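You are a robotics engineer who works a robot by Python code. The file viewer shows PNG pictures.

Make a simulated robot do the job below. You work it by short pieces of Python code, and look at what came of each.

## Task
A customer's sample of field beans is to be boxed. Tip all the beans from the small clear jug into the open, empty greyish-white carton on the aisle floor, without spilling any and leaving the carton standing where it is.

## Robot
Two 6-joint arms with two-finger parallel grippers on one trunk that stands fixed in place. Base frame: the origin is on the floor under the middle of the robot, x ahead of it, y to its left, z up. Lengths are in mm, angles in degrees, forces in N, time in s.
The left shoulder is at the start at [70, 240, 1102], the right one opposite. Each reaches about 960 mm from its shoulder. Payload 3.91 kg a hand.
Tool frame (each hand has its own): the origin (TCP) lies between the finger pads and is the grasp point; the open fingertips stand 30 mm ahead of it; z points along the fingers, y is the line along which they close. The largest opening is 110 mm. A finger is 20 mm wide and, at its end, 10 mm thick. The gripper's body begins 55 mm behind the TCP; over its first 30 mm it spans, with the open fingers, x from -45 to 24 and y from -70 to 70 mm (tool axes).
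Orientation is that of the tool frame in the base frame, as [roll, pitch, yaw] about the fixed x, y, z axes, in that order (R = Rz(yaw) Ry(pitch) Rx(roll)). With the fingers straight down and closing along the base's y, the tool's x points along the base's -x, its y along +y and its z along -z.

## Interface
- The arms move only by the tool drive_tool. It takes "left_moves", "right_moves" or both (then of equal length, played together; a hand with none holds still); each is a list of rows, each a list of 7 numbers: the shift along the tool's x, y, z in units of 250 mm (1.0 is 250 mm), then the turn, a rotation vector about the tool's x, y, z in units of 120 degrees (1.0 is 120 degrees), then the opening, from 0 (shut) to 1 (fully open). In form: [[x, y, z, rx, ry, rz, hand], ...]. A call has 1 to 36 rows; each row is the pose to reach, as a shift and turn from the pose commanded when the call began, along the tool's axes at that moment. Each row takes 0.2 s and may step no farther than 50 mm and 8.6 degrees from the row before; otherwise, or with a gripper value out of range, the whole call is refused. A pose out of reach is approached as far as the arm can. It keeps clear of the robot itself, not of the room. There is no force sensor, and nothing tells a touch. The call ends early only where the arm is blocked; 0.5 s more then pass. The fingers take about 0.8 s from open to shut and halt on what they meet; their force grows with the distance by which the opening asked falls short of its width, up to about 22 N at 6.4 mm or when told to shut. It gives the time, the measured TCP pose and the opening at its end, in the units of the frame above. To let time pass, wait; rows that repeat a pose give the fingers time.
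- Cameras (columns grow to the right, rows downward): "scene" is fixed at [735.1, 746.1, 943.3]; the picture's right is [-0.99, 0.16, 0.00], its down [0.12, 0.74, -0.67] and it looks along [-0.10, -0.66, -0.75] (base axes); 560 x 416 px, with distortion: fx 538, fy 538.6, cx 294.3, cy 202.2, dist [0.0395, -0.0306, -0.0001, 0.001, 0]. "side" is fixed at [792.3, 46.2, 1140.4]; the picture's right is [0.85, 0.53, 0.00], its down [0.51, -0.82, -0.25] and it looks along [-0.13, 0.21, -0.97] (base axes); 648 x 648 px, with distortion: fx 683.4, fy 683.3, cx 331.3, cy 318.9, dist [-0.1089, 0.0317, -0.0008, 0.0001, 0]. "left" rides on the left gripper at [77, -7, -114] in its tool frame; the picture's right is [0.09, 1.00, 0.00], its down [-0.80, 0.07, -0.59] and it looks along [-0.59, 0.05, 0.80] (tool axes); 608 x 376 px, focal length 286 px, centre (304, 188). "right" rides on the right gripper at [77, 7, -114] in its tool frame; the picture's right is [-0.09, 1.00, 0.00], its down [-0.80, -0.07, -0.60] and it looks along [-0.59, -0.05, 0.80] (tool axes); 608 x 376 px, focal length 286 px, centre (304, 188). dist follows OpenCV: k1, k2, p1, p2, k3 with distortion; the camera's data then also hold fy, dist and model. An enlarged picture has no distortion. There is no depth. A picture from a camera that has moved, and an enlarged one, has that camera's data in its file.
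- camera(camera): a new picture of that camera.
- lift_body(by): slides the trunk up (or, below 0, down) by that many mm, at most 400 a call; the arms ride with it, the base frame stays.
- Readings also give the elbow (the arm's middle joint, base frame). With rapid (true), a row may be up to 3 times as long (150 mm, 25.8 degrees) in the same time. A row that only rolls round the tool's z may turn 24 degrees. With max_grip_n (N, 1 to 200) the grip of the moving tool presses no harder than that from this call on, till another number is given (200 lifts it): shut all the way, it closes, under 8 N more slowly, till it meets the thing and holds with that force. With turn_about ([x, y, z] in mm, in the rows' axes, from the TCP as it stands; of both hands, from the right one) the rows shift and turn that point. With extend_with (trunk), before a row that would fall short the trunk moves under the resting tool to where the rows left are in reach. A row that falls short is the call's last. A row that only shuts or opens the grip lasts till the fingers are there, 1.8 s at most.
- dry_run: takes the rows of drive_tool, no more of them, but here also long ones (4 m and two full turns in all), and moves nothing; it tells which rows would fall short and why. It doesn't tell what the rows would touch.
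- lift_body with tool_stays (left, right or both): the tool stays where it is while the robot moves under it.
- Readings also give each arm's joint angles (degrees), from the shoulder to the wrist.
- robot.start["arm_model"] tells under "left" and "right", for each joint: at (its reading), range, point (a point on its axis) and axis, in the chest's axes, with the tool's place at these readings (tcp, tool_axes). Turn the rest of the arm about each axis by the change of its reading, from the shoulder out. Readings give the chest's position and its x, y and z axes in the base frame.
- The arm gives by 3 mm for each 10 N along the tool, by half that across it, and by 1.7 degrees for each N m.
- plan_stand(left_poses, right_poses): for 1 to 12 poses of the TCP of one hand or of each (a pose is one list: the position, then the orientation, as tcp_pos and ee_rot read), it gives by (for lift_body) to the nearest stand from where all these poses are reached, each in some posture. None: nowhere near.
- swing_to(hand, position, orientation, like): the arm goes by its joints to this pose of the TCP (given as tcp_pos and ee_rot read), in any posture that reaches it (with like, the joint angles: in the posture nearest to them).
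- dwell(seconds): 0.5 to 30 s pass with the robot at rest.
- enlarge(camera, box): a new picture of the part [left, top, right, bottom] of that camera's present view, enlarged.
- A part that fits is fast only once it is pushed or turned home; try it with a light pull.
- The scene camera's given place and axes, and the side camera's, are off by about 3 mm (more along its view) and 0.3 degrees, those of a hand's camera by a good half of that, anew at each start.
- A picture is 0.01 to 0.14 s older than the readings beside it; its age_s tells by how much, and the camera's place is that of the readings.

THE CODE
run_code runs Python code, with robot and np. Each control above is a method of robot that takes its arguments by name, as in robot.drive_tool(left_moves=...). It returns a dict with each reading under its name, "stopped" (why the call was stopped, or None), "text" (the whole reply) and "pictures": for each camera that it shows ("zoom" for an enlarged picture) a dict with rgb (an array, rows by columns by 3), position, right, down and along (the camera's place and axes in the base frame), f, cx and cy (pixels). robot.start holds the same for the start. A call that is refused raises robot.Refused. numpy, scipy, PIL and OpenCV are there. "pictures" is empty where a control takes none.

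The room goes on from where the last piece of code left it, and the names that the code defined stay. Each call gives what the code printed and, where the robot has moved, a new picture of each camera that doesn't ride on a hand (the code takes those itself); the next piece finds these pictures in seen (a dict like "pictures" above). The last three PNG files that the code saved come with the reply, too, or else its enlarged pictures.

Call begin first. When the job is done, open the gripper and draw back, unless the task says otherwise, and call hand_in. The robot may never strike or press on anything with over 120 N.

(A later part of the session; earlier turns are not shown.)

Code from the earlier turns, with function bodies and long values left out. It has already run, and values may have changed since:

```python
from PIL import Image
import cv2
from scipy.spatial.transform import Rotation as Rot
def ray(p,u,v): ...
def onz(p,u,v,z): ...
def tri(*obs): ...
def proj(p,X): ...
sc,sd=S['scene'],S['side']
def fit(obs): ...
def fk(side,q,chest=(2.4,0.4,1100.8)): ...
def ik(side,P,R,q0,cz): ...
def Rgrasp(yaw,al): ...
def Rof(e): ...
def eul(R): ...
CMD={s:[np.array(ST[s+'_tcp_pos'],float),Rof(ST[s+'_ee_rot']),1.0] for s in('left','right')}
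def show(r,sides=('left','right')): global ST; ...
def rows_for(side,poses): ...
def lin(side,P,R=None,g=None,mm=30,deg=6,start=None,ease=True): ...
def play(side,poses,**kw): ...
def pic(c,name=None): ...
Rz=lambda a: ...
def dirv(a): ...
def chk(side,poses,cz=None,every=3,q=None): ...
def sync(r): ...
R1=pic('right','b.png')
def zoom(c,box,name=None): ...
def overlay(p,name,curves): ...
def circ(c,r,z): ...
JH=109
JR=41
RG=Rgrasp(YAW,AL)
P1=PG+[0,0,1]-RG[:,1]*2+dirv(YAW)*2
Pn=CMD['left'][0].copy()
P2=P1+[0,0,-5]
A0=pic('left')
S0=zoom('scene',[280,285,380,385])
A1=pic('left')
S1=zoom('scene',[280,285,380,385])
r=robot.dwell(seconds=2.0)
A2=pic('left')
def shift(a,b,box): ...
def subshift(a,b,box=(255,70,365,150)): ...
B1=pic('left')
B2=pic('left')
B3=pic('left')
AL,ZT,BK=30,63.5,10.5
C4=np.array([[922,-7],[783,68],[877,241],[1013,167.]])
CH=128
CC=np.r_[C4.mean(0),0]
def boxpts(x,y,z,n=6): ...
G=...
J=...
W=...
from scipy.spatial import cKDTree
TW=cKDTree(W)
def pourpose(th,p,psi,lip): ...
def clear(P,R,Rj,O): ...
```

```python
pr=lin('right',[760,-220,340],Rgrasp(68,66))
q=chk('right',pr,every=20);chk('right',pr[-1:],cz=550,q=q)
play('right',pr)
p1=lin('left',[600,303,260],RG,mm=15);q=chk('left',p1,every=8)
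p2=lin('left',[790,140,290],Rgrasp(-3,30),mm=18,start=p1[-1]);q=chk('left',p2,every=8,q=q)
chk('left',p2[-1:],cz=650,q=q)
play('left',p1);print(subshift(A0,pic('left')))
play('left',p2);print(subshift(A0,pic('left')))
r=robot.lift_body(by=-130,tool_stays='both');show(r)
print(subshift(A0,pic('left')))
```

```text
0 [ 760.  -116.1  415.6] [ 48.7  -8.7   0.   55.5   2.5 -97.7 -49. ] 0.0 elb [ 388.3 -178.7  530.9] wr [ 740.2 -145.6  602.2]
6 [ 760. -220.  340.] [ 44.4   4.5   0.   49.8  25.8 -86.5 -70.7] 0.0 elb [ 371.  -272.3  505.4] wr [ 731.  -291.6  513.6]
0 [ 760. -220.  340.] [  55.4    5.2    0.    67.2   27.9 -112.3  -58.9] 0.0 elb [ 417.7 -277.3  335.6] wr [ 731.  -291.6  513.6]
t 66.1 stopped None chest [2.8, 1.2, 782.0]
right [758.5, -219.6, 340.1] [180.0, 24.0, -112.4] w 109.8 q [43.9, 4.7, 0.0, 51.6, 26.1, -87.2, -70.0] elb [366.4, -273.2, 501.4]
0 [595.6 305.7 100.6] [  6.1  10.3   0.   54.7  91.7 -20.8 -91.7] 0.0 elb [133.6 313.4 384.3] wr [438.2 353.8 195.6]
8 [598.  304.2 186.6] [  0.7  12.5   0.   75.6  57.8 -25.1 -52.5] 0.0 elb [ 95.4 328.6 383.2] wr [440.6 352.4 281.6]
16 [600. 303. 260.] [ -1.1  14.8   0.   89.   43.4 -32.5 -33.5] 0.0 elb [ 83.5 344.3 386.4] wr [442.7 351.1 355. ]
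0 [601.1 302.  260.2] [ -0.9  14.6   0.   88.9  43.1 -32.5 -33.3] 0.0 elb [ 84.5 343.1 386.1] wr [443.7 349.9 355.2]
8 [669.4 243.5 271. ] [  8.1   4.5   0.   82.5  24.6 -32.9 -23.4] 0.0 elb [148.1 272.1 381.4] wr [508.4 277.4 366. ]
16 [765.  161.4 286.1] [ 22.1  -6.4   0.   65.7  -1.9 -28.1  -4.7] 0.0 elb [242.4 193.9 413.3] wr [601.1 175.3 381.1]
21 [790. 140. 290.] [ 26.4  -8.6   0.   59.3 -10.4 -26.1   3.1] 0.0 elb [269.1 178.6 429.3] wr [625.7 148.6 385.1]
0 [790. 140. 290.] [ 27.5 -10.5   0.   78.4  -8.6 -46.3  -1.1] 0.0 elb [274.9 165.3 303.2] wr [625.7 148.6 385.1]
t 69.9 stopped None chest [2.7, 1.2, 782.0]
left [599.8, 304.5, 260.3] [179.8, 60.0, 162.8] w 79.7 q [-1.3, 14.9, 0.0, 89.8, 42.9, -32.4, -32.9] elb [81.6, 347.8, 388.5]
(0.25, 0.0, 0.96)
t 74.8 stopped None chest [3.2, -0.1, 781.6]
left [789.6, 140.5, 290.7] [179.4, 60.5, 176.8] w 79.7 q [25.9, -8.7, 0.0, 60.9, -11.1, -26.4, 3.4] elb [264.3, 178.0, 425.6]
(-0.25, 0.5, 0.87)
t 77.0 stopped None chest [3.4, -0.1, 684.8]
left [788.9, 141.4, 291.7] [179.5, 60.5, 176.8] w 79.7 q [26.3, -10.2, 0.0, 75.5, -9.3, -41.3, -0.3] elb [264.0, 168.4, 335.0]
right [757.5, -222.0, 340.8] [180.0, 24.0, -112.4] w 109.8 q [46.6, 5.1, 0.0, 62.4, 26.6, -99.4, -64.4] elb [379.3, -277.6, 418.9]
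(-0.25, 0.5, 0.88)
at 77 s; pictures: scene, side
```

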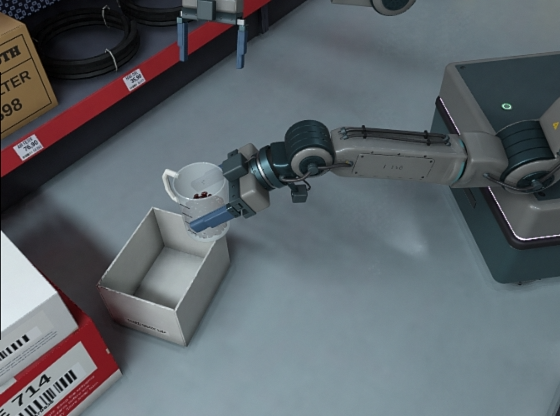

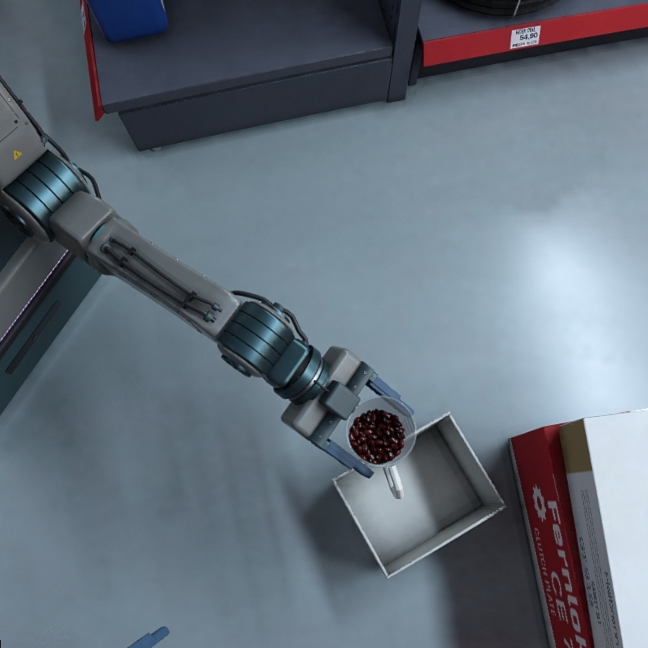

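```python
print(r['text'][:400])
PP,PSI=85,75
def lipz(th): return np.interp(th,[0,40,55,70,85,100,140],[265,228,206,184,171,166,167])
def PZ(th,dz=0):
    return pourpose(th,PP,PSI,CC-dirv(PP)*25+[0,0,lipz(th)+dz])
Ps,Rs,_,_=PZ(0,70)
p3=lin('left',Ps,Rs,mm=15,deg=3);q=chk('left',p3,every=6)
for cz in (650,600,550): q=chk('left',p3[-1:],cz=cz,q=q)
d=robot.dry_run(left_moves=rows_for('left',p3));print(d['text'])
```

```text
t: 77.0
left_tcp_pos: [788.9, 141.4, 291.7]
left_ee_rot: [179.5, 60.5, 176.8]
left_grip_width: 79.7
left_joint angles: [26.3, -10.2, 0.0, 75.5, -9.3, -41.3, -0.3]
left_elbow: [264.0, 168.4, 335.0]
left hand out of reach, approached as far as the arm can: row 1
right_tcp_pos: [757.5, -222.0, 340.8]
right_ee_rot: [180.0, 24.0, -112.4]
right_grip_width: 109.8
right_joint angles: [46.6, 5.1, 0.0, 62.4
0 [791.6 138.5 290. ] [ 26.8 -10.2   0.   73.9  -9.3 -41.1   0.1] 0.0 elb [270.7 167.4 335.1] wr [627.2 146.4 385.1]
6 [841.7  89.6 289.7] [ 36.3 -15.1   0.   56.6 -30.6 -36.   21.5] 0.0 elb [321.4 133.2 379.3] wr [677.6  77.4 384.8]
12 [882.7  49.7 289.5] [ 48.8 -17.6   0.   33.1 -53.1 -33.1  49.6] 0.0 elb [377.8 115.6 444.2] wr [720.7  21.  384.6]
0 [882.7  49.7 289.5] [ 47.7 -18.3   0.   40.6 -47.1 -37.5  41.5] 0.0 elb [372.  110.9 404.6] wr [720.7  21.  384.6]
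0 [882.7  49.7 289.5] [ 47.9 -19.2   0.   48.1 -42.  -43.5  33.9] 0.0 elb [371.1 104.9 356.6] wr [720.7  21.  384.6]
0 [882.7  49.7 289.5] [ 49.3 -19.9   0.   53.4 -38.8 -49.   28.9] 0.0 elb [375.6  99.8 315.3] wr [720.7  21.  384.6]
every row is in reach
at 77 s; pictures: scene, side
```

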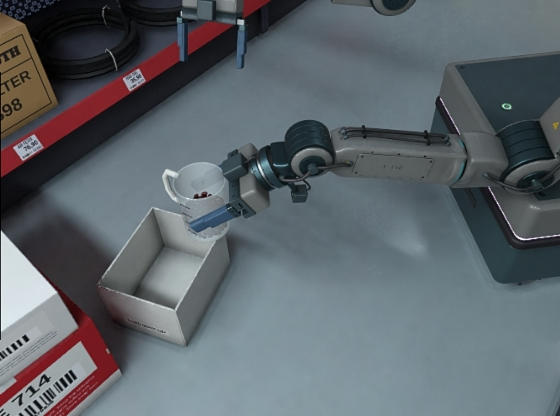

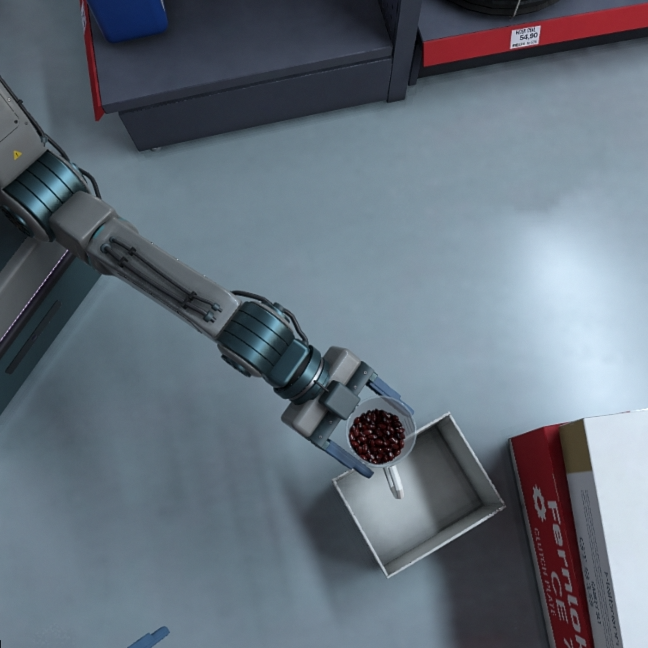

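```python
sync(r)
p3=lin('left',Ps,Rs,mm=15,deg=3)
play('left',p3)
r=robot.lift_body(by=-120,tool_stays='both');show(r);print([l for l in r['text'].split('\n') if 'reach' in l or 'short' in l])
sync(r)
print(subshift(A0,pic('left')))
path=[(*PZ(th)[:2],0.0) for th in np.arange(0,141,5)]
d=robot.dry_run(left_moves=rows_for('left',path));print(d['text'])
```

```text
t 80.5 stopped None chest [3.7, -0.3, 684.7]
left [883.3, 50.4, 288.0] [179.9, 59.6, -170.4] w 79.7 q [48.5, -17.7, 0.0, 34.6, -51.3, -33.7, 47.4] elb [375.0, 114.3, 442.5]
t 83.1 stopped None chest [1.5, -1.0, 564.1]
left [882.4, 49.8, 289.7] [-179.9, 59.8, -169.8] w 79.7 q [48.8, -19.9, 0.0, 52.9, -39.5, -48.1, 29.9] elb [372.8, 97.9, 325.3]
right [758.8, -221.3, 341.1] [179.9, 24.0, -112.4] w 109.8 q [54.2, 5.5, 0.0, 68.1, 28.1, -111.6, -58.8] elb [414.9, -277.9, 342.2]
[]
(-1.25, 1.0, 0.73)
every row is in reach
at 83 s; pictures: scene, side
```

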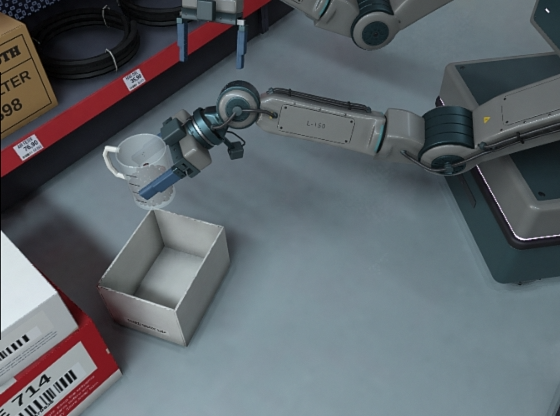

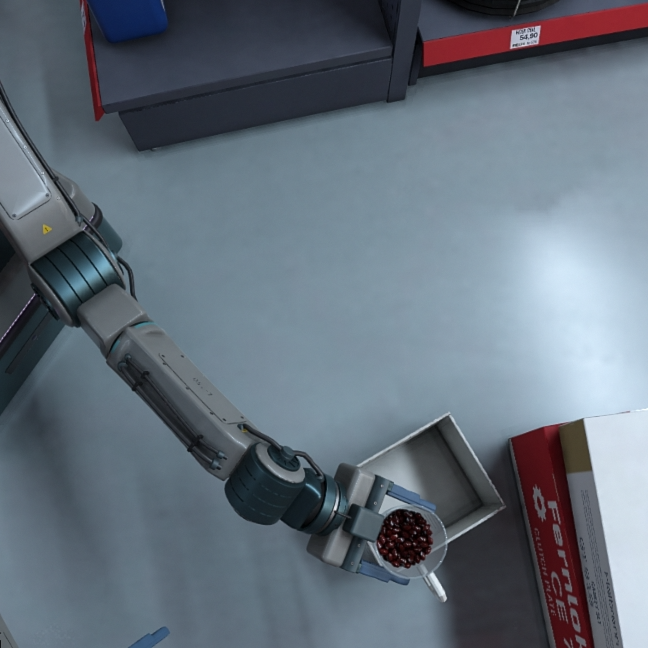

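```python
play('left',lin('left',*PZ(0)[:2],mm=12))
def tilt(a,b,step,**kw):
    n=int(np.ceil(abs(b-a)/step))
    return play('left',[(*PZ(th)[:2],0.0) for th in np.linspace(a,b,n+1)[1:]],**kw)
tilt(0,50,2.5)
def views(th):
    P,R,Rj,O=PZ(th)
    cur=[circ((0,0),41,109)@Rj.T+O,np.c_[np.vstack([C4,C4[:1]]),[CH]*5]]
    overlay(zoom('scene',[60,140,290,360]),'a.png',cur)
    overlay(zoom('side',[300,380,550,630]),'b.png',cur)
    a=pic('left');b=zoom('right',[200,0,440,150])
    Image.fromarray(np.vstack([a['rgb'],b['rgb']])).save('c.png')
    return a
a=views(50);print(subshift(A0,a))
```

```text
t 85.2 stopped None chest [1.6, -1.0, 564.1]
left [882.8, 50.0, 218.6] [180.0, 59.9, -170.3] w 79.7 q [47.5, -18.7, 0.0, 44.4, -44.3, -39.8, 37.4] elb [370.2, 111.3, 315.8]
t 89.7 stopped None chest [1.6, -0.9, 564.1]
left [880.6, 30.5, 216.8] [-123.6, 27.3, -128.1] w 79.8 q [45.7, -13.1, 0.0, 49.0, 9.4, -36.7, 37.0] elb [369.7, 146.9, 299.7]
(243.0, -70.0, 0.51)
at 90 s; pictures: scene, side, a.png, b.png, c.png
```

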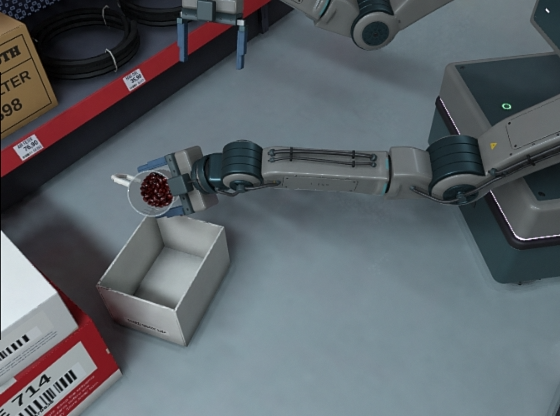

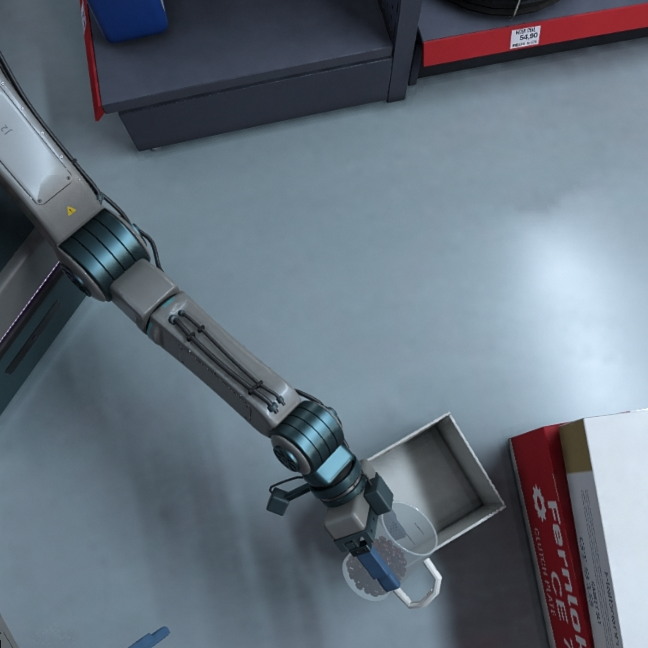

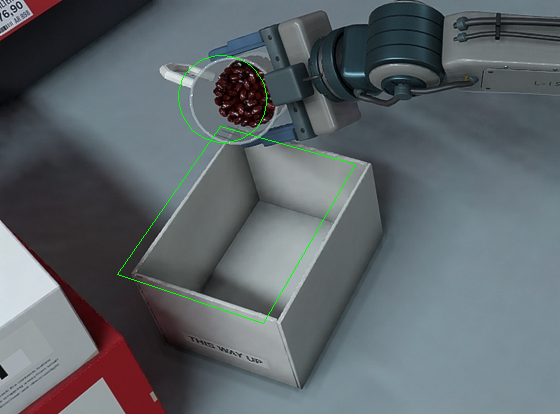

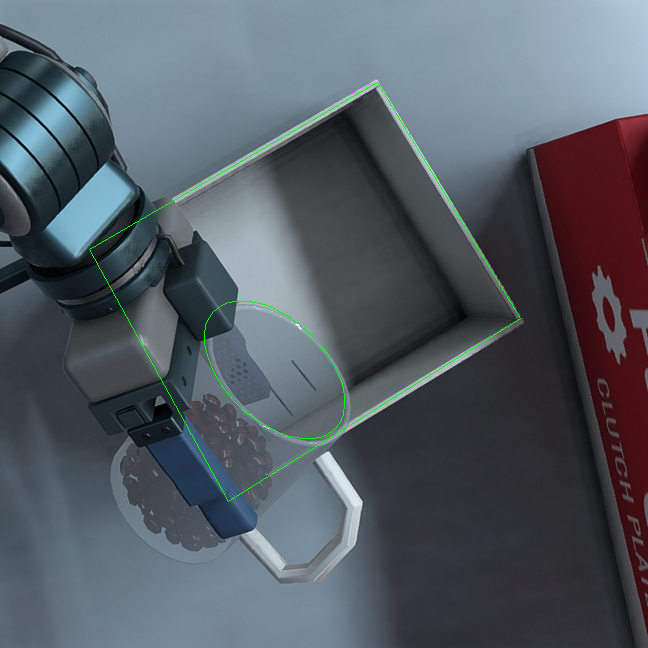

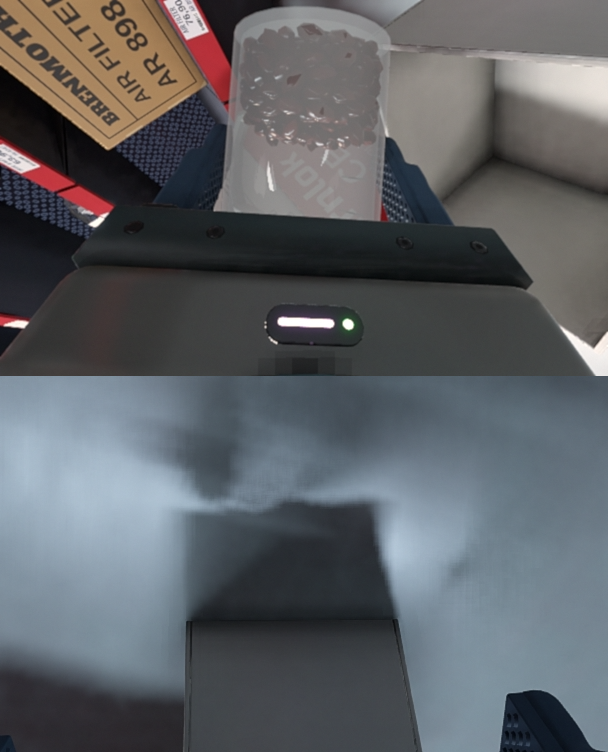

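```python
tilt(50,80,1.0)
robot.dwell(seconds=1)
def views(th):
    zoom('scene',[60,140,290,360],'a.png');zoom('side',[300,380,550,630],'b.png')
    a=pic('left');b=pic('right')
    Image.fromarray(np.vstack([a['rgb'],b['rgb']])).save('c.png')
views(80)
```

```text
t 96.8 stopped None chest [1.6, -0.8, 564.1]
left [883.3, 40.1, 208.6] [-107.9, 1.4, -123.9] w 79.8 q [45.3, -8.4, 0.0, 44.0, 49.9, -32.1, 28.2] elb [368.0, 179.4, 292.6]
at 98 s; pictures: scene, side, a.png, b.png, c.png
```

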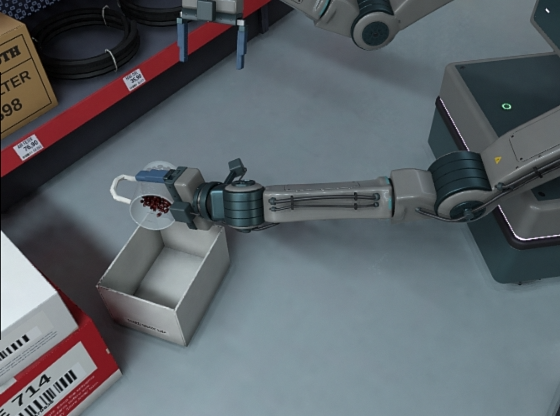

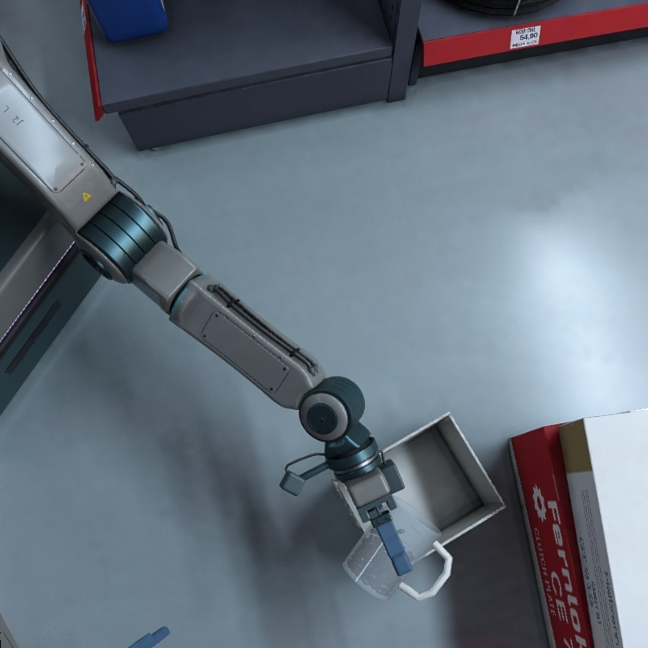

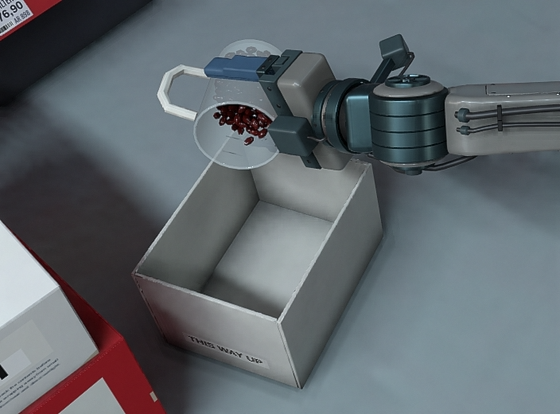

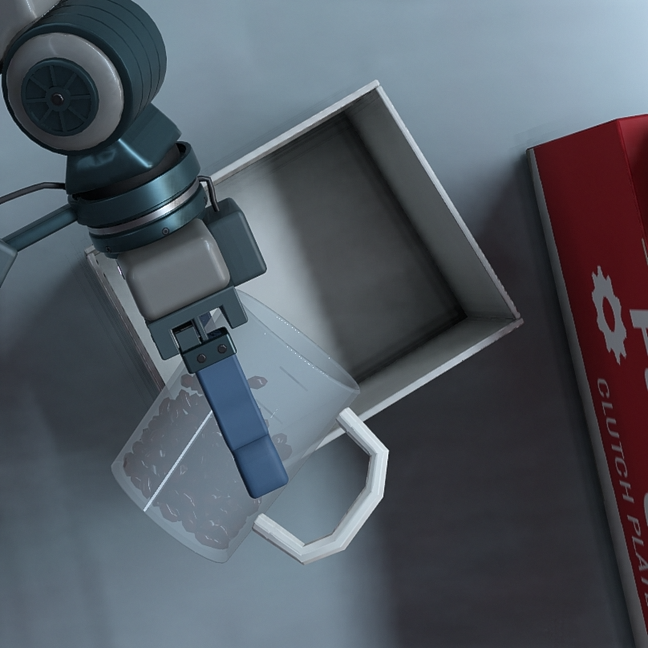

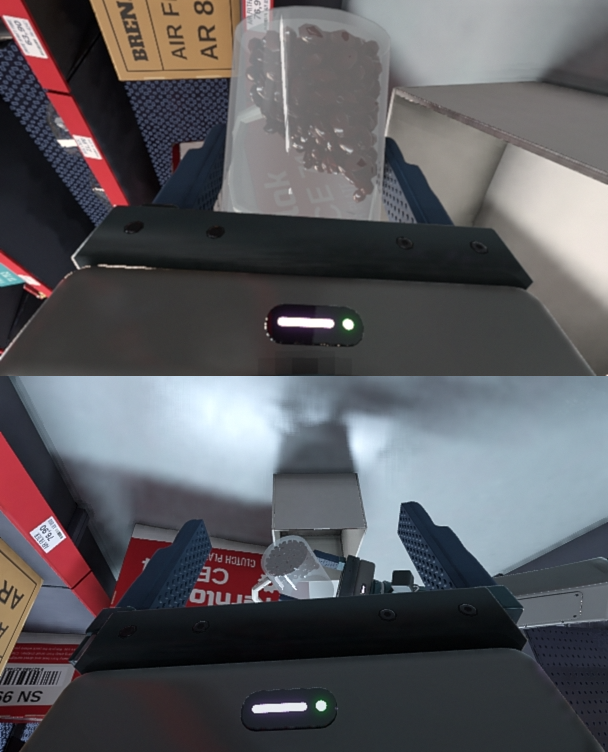

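```python
tilt(80,101,0.6)
robot.dwell(seconds=1)
views(101)
```

```text
t 105.3 stopped None chest [1.6, -0.7, 564.1]
left [884.6, 55.9, 215.8] [-97.7, -17.0, -125.3] w 79.5 q [46.0, -5.6, 0.0, 38.9, 80.8, -33.1, 18.7] elb [376.2, 198.9, 296.4]
at 107 s; pictures: scene, side, a.png, b.png, c.png
```

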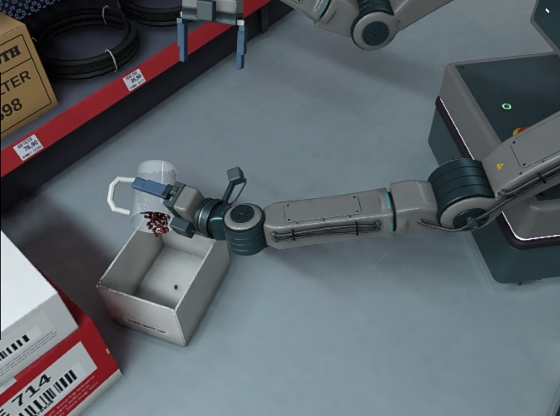

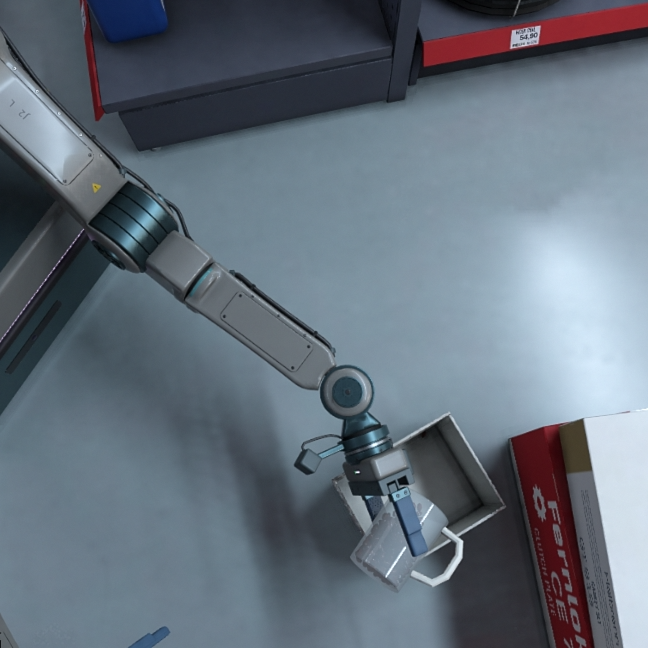

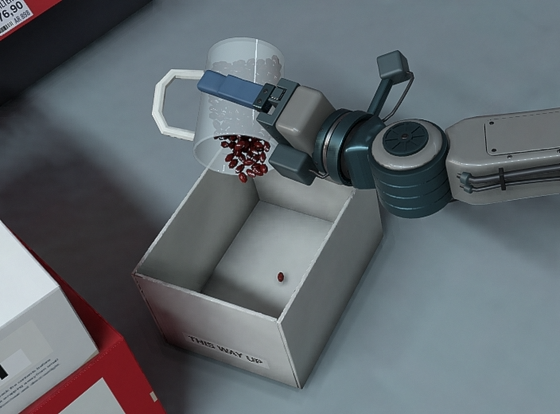

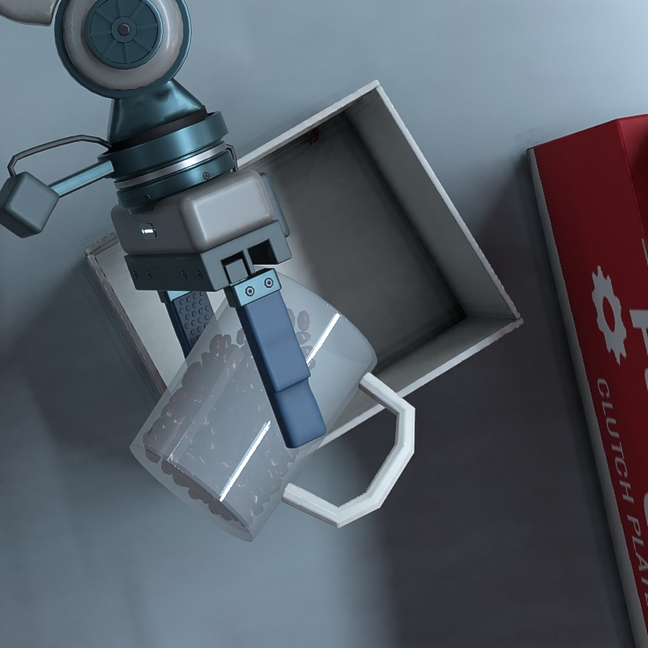

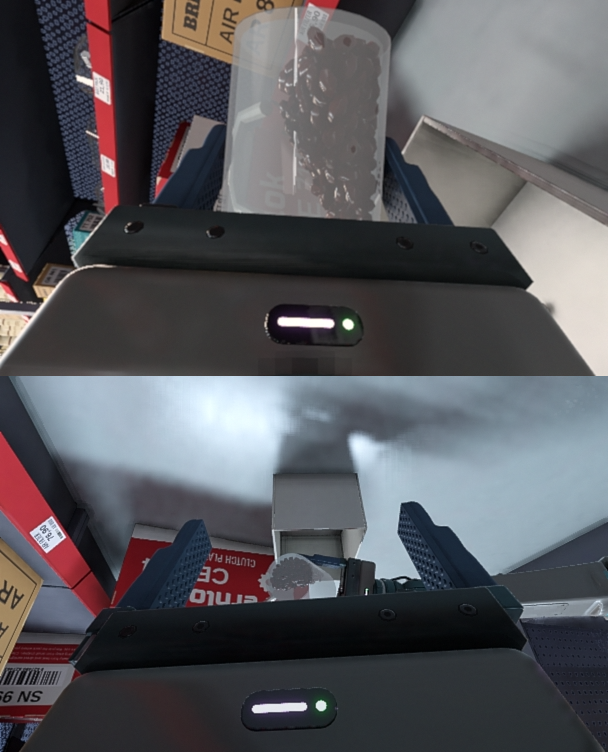

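```python
tilt(101,115,0.4)
robot.dwell(seconds=1)
views(115)
```

```text
t 114.4 stopped None chest [1.5, -0.7, 564.1]
left [884.3, 70.0, 223.3] [-89.4, -29.1, -128.6] w 79.5 q [47.1, -4.2, 0.0, 34.0, 100.7, -36.0, 12.8] elb [384.0, 211.7, 299.9]
at 115 s; pictures: scene, side, a.png, b.png, c.png
```

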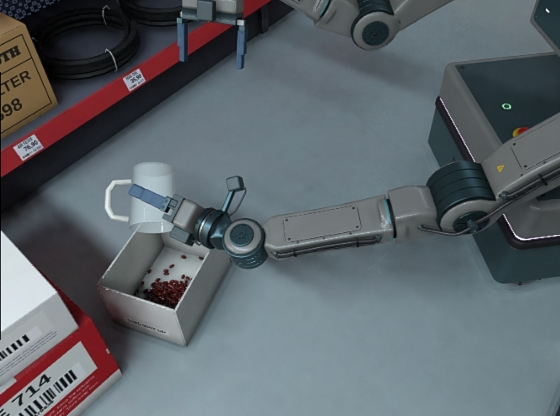

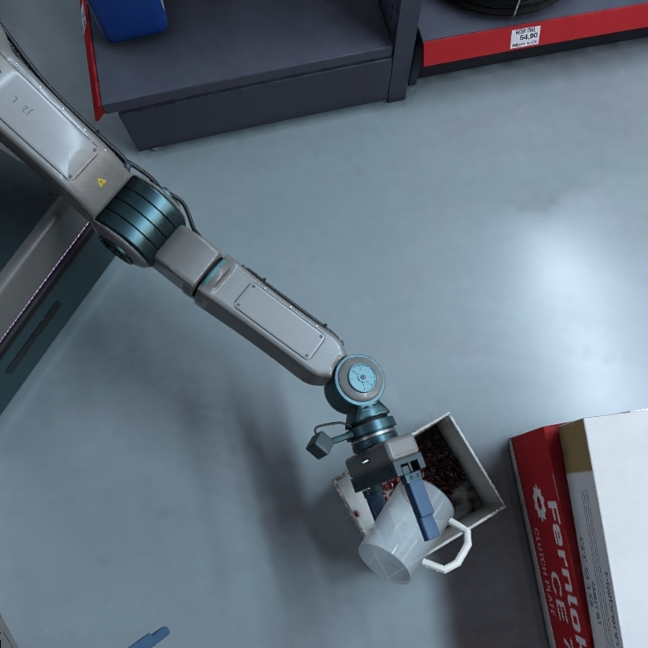

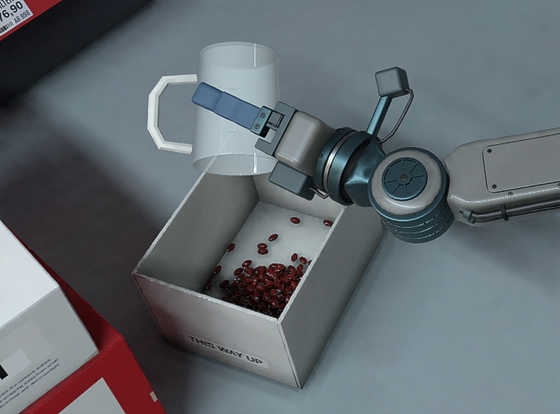

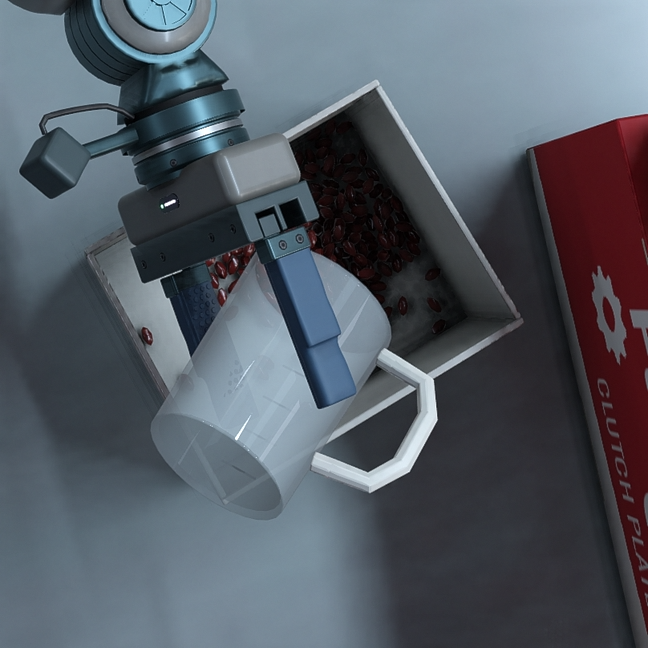

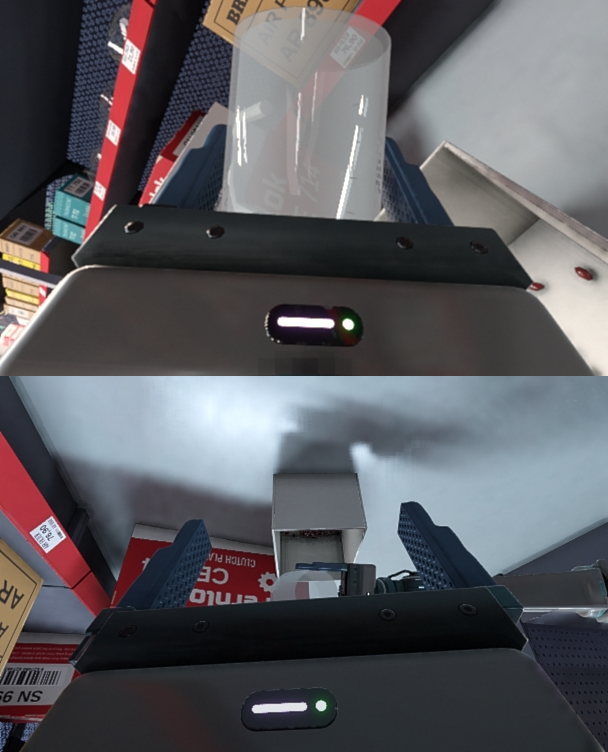

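```python
tilt(115,124,1.0)
robot.dwell(seconds=1)
zoom('scene',[90,140,230,280],'a.png')
tilt(124,0,3.5)
play('left',lin('left',Ps,Rs,mm=15))
zoom('side',[320,470,480,630],'b.png')
E0=pic('left','c.png')
```

```text
t 117.8 stopped None chest [1.5, -0.7, 564.1]
left [882.1, 80.4, 227.0] [-83.3, -36.4, -131.9] w 79.5 q [47.8, -3.5, 0.0, 30.5, 112.2, -38.7, 10.0] elb [387.2, 215.6, 306.0]
t 126.5 stopped None chest [1.4, -1.0, 564.1]
left [881.5, 48.7, 218.3] [-179.9, 59.9, -170.4] w 79.5 q [47.2, -18.8, 0.0, 44.8, -44.3, -39.8, 37.3] elb [368.0, 105.5, 315.4]
t 128.3 stopped None chest [1.4, -1.0, 564.1]
left [882.5, 48.9, 289.5] [179.9, 60.0, -170.5] w 79.5 q [48.6, -19.9, 0.0, 53.2, -39.1, -47.8, 29.2] elb [372.2, 101.3, 325.3]
at 128 s; pictures: scene, side, a.png, b.png, c.png
```

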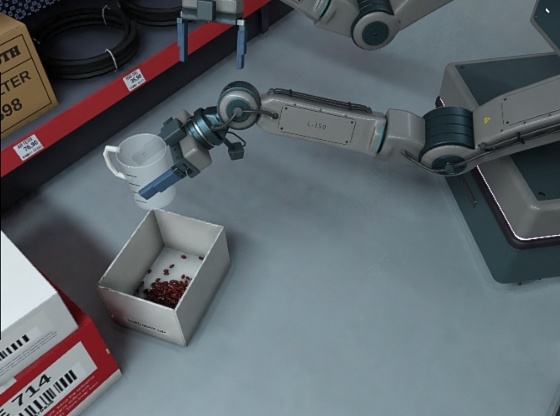

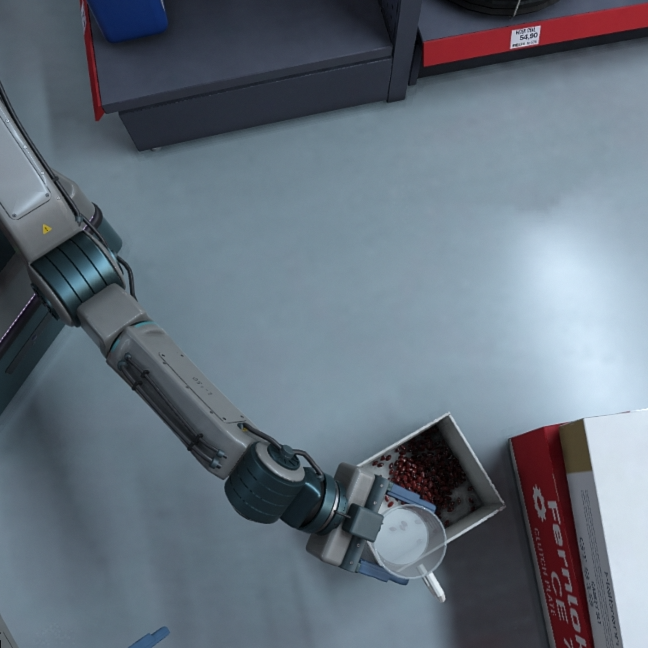

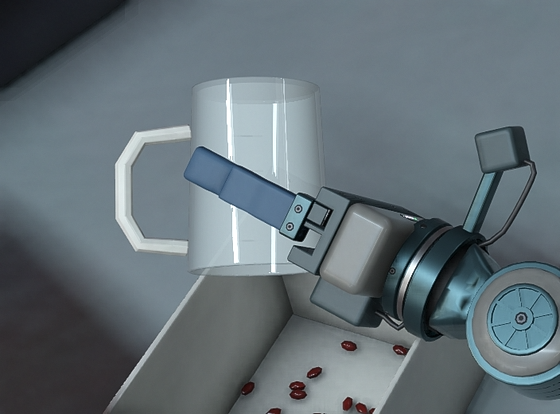

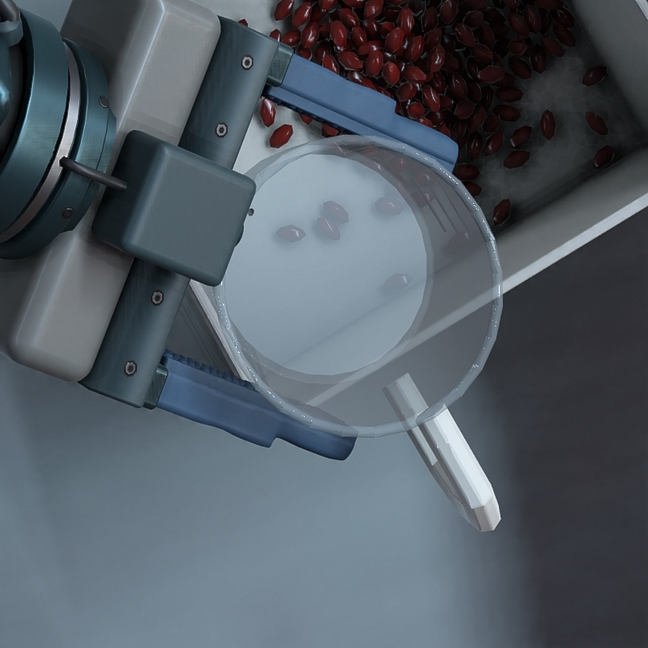

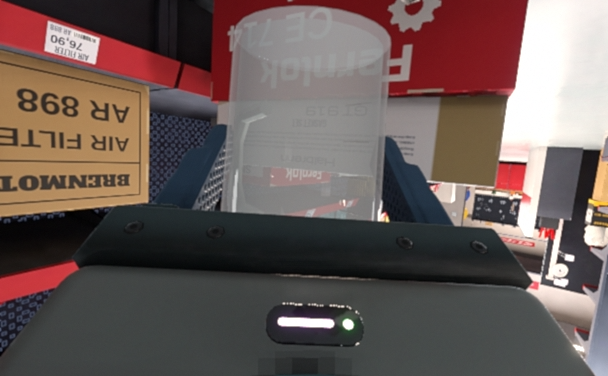

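```python
r=robot.lift_body(by=120,tool_stays='both');show(r);sync(r)
play('left',lin('left',[800,135,300],Rgrasp(-3,30),mm=18,deg=3))
r=robot.lift_body(by=782-r['chest position'][2],tool_stays='both');show(r);sync(r)
assert r['chest position'][2]>770
p=lin('left',[597,307,230],RG,mm=22);chk('left',p,every=6)
play('left',p)
play('left',lin('left',[596,308,80],RG,mm=18))
E1=pic('left')
Image.fromarray(np.hstack([x['rgb'][:230,190:430] for x in (A0,B3,E1)])).save('a.png')
zoom('scene',[280,280,380,385],'b.png');
```

```text
t 130.7 stopped None chest [2.4, -0.4, 682.0]
left [881.6, 49.3, 287.4] [179.9, 60.0, -170.5] w 79.5 q [47.9, -17.8, 0.0, 36.0, -51.2, -33.9, 46.7] elb [371.9, 113.9, 435.1]
right [758.4, -221.9, 338.8] [179.9, 24.0, -112.4] w 109.8 q [46.6, 5.1, 0.0, 62.7, 26.7, -99.7, -64.3] elb [382.3, -275.2, 416.5]
t 133.3 stopped None chest [2.2, -0.1, 682.1]
left [800.9, 135.2, 301.5] [179.9, 59.9, 177.1] w 79.5 q [28.5, -10.6, 0.0, 74.4, -9.8, -43.1, 0.2] elb [280.3, 165.9, 337.6]
t 135.3 stopped None chest [4.2, -0.4, 779.9]
left [799.7, 135.8, 301.6] [179.8, 59.9, 177.2] w 79.5 q [27.9, -9.1, 0.0, 59.5, -11.7, -27.7, 4.1] elb [275.0, 175.9, 430.3]
right [759.6, -222.3, 338.9] [179.9, 24.0, -112.4] w 109.8 q [43.8, 4.7, 0.0, 51.6, 26.1, -87.1, -70.0] elb [369.7, -274.4, 497.3]
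0 [798.1 137.2 301. ] [ 27.6  -9.    0.   59.4 -11.3 -27.7   3.9] 0.0 elb [276.4 176.  431.9] wr [633.9 144.8 396.4]
6 [737.4 188.4 279.6] [ 17.7  -3.3   0.   71.7   7.2 -30.2 -12. ] 0.0 elb [214.4 216.  397.4] wr [574.3 208.4 374.9]
12 [644.9 266.6 246.9] [  5.    7.8   0.   82.2  33.3 -30.7 -29.7] 0.0 elb [126.3 295.8 378.3] wr [485.  305.2 342. ]
18 [597. 307. 230.] [ -1.   14.3   0.   84.4  48.3 -29.4 -39.8] 0.0 elb [ 84.1 341.4 383.6] wr [439.7 355.1 325. ]
t 139.6 stopped None chest [2.4, 0.0, 780.4]
left [596.7, 307.3, 229.3] [180.0, 60.3, 162.8] w 79.5 q [-1.0, 14.4, 0.0, 84.4, 49.3, -29.1, -40.8] elb [83.2, 343.0, 385.7]
t 142.7 stopped None chest [2.5, -0.1, 780.4]
left [597.4, 308.6, 78.1] [180.0, 60.4, 162.7] w 79.5 q [8.5, 10.1, 0.0, 48.2, 103.3, -21.7, -104.7] elb [149.9, 309.9, 386.4]
at 143 s; pictures: scene, side, a.png, b.png
```

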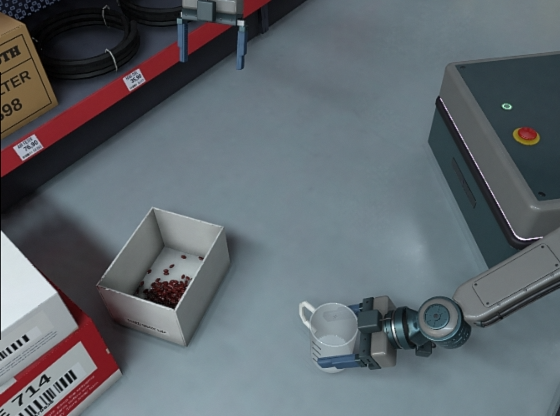

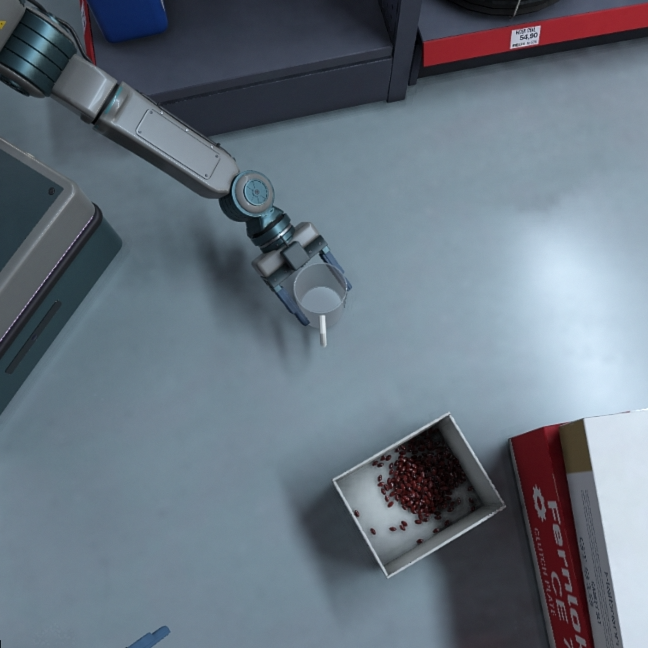

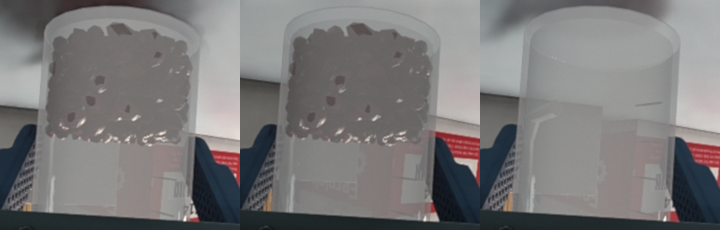

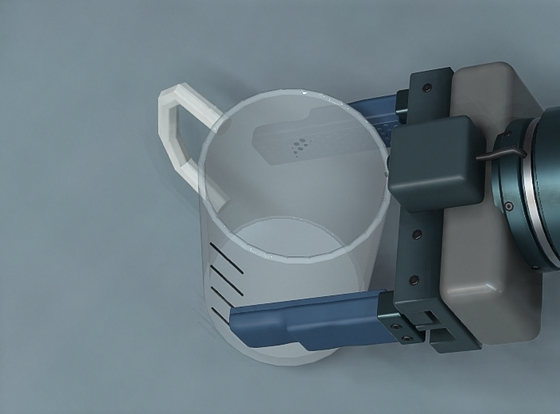

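```python
Pd=np.array([596,308,63.5])
play('left',lin('left',Pd,RG,mm=3)+[(Pd,RG,0.0)]*2)
play('left',[(Pd,RG,1.0)])
r=robot.dwell(seconds=0.5);show(r,('left',))
assert r['left_grip_width']>105
play('left',lin('left',Pd-RG[:,2]*85,RG,mm=10))
play('left',lin('left',[520,325,260],Rgrasp(-12,55),mm=25,deg=4))
zoom('scene',[280,285,380,385],'a.png');zoom('side',[270,250,378,358],'b.png');zoom('side',[300,385,540,625],'c.png');
```

```text
t 144.9 stopped None chest [2.8, 0.1, 783.4]
left [597.7, 309.0, 65.0] [179.7, 60.4, 162.4] w 79.5 q [11.0, 9.7, 0.0, 41.4, 113.0, -23.0, -115.9] elb [166.4, 311.0, 391.1]
t 145.8 stopped None chest [3.2, 0.3, 783.3]
left [597.4, 308.3, 62.7] [-179.9, 60.3, 162.9] w 110.0 q [11.1, 9.7, 0.0, 41.2, 112.6, -23.1, -115.4] elb [166.0, 308.9, 390.8]
t 146.3 stopped None chest [3.2, 0.3, 783.3]
left [597.3, 308.2, 62.6] [-179.9, 60.2, 162.9] w 110.0 q [11.1, 9.7, 0.0, 41.1, 112.7, -23.1, -115.4] elb [166.0, 308.9, 390.8]
t 149.7 stopped None chest [2.9, 0.3, 783.3]
left [526.5, 329.2, 105.4] [-179.9, 60.2, 162.9] w 110.0 q [-4.1, 13.9, 0.0, 65.5, 94.6, -20.8, -90.5] elb [60.6, 337.4, 387.0]
t 152.3 stopped None chest [2.9, 0.4, 783.3]
left [521.1, 325.4, 257.9] [-179.9, 35.1, 168.0] w 110.0 q [-5.2, 17.9, 0.0, 102.3, 23.5, -61.6, -9.4] elb [54.7, 365.0, 393.1]
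at 152 s; pictures: scene, side, a.png, b.png, c.png
```

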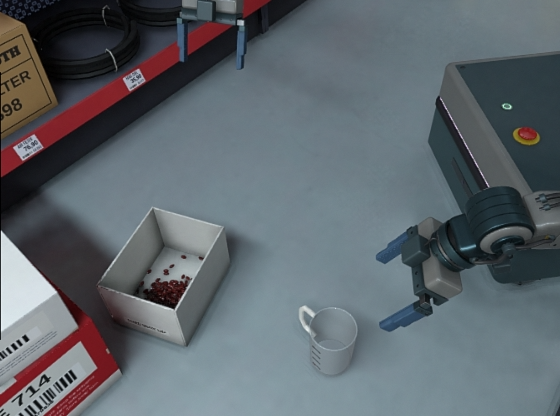

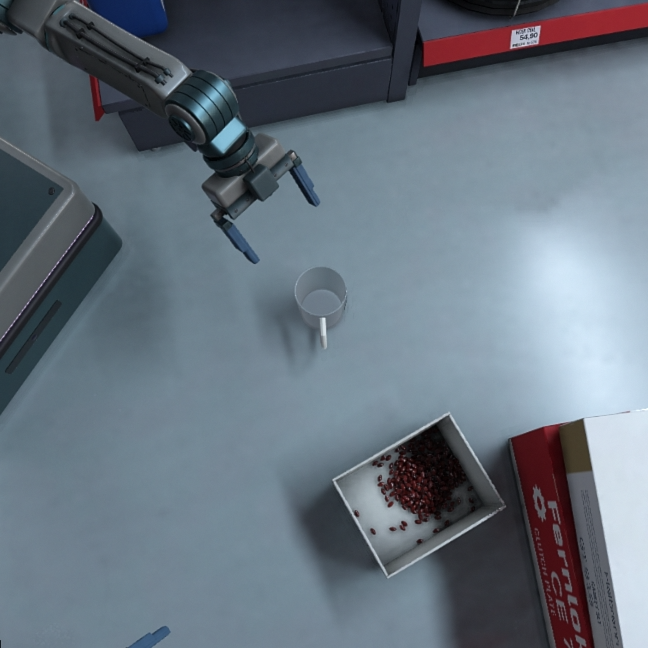

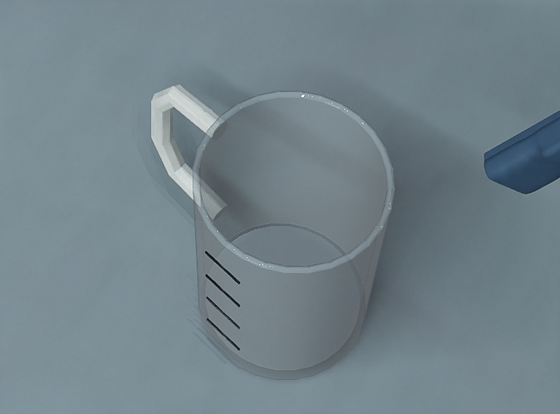

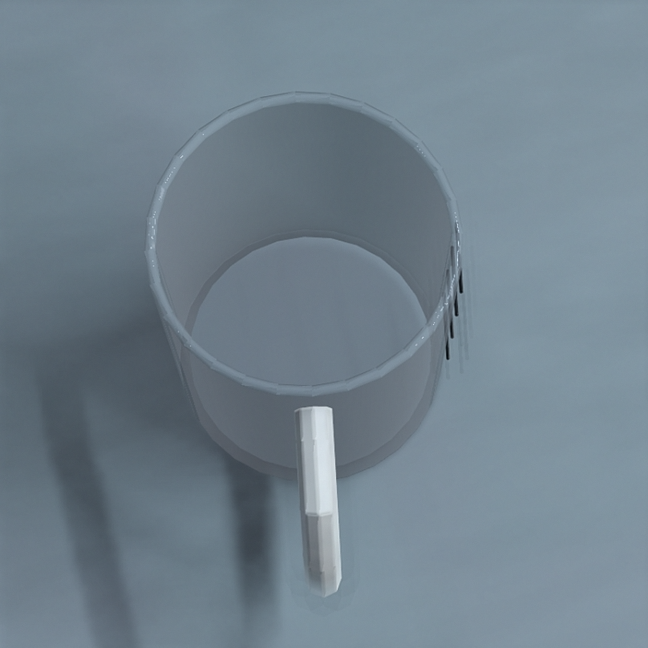

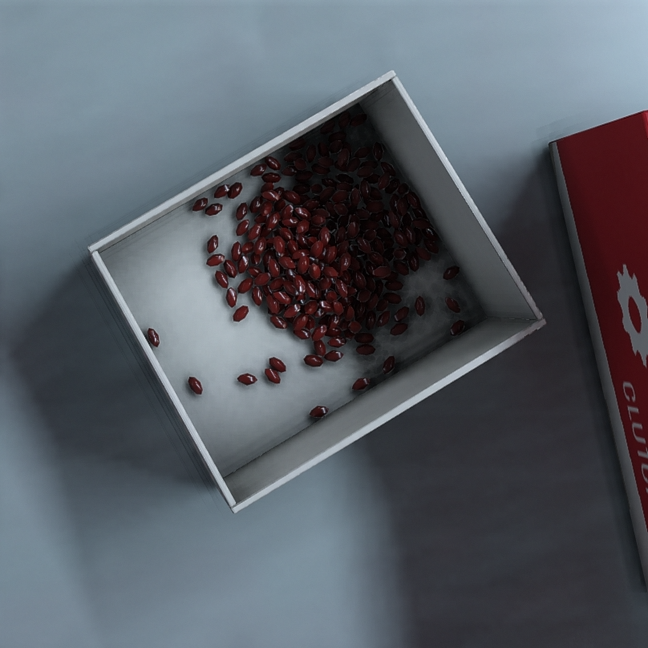

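```python
pr=lin('right',[775,-215,370],Rgrasp(115,90),deg=5)
d=robot.dry_run(right_moves=rows_for('right',pr));print(d['text'])
if 'every row is in reach' in d['text']:
    play('right',pr)
    Rf=pic('right','a.png')
    uv=proj(Rf,[970,80,0])[0];print(uv,Rf['position'])
    u=np.clip(uv[0],110,498);v=np.clip(uv[1],68,308)
    zoom('right',[u-110,v-68,u+110,v+68],'b.png')
```

```text
every row is in reach
t 155.8 stopped None chest [3.1, 0.5, 783.3]
right [774.0, -214.3, 370.4] [180.0, 0.2, -64.8] w 109.8 q [53.8, -2.1, 0.0, 40.2, -1.0, -93.9, -113.5] elb [413.7, -224.0, 558.8]
[158.4 156.7] [ 801.1 -285.5  485.1]
at 156 s; pictures: scene, side, a.png, b.png
```

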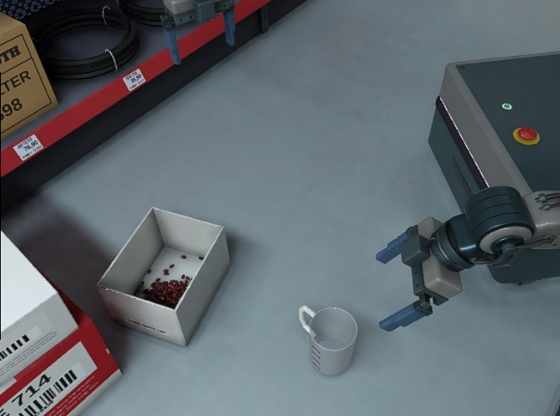

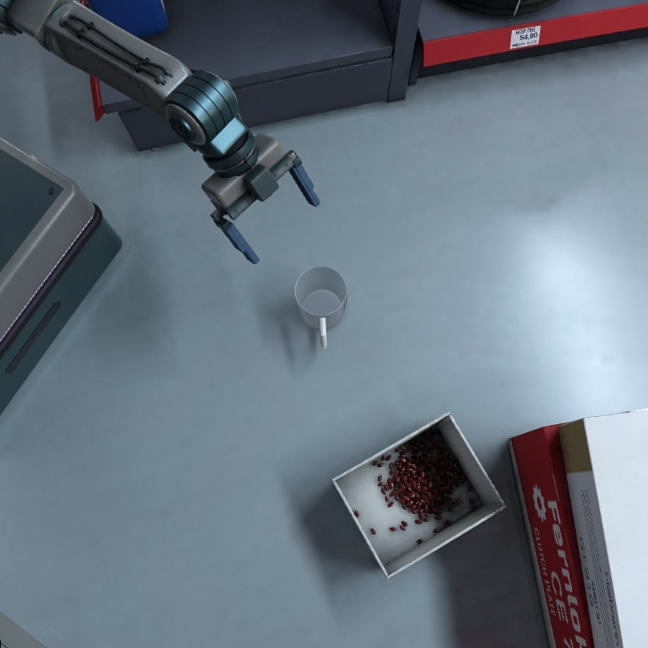

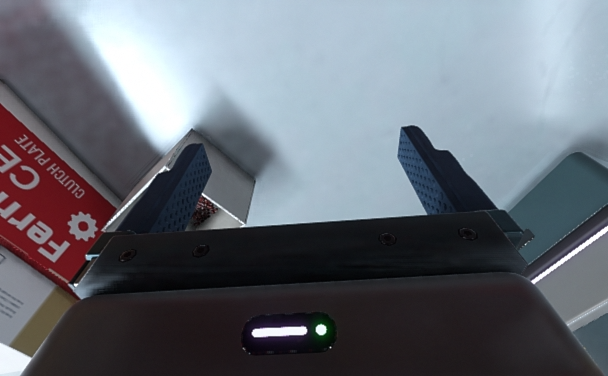

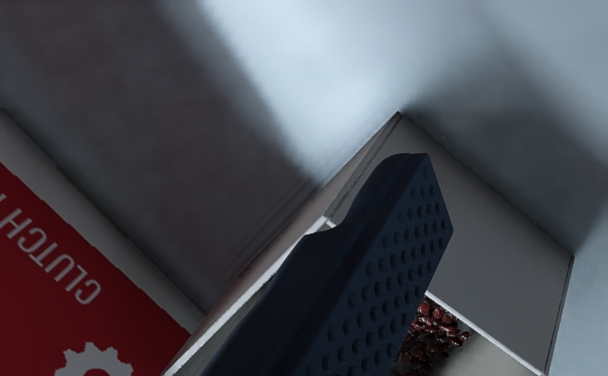

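Request:
hand_in()

```text
Handed in.
```

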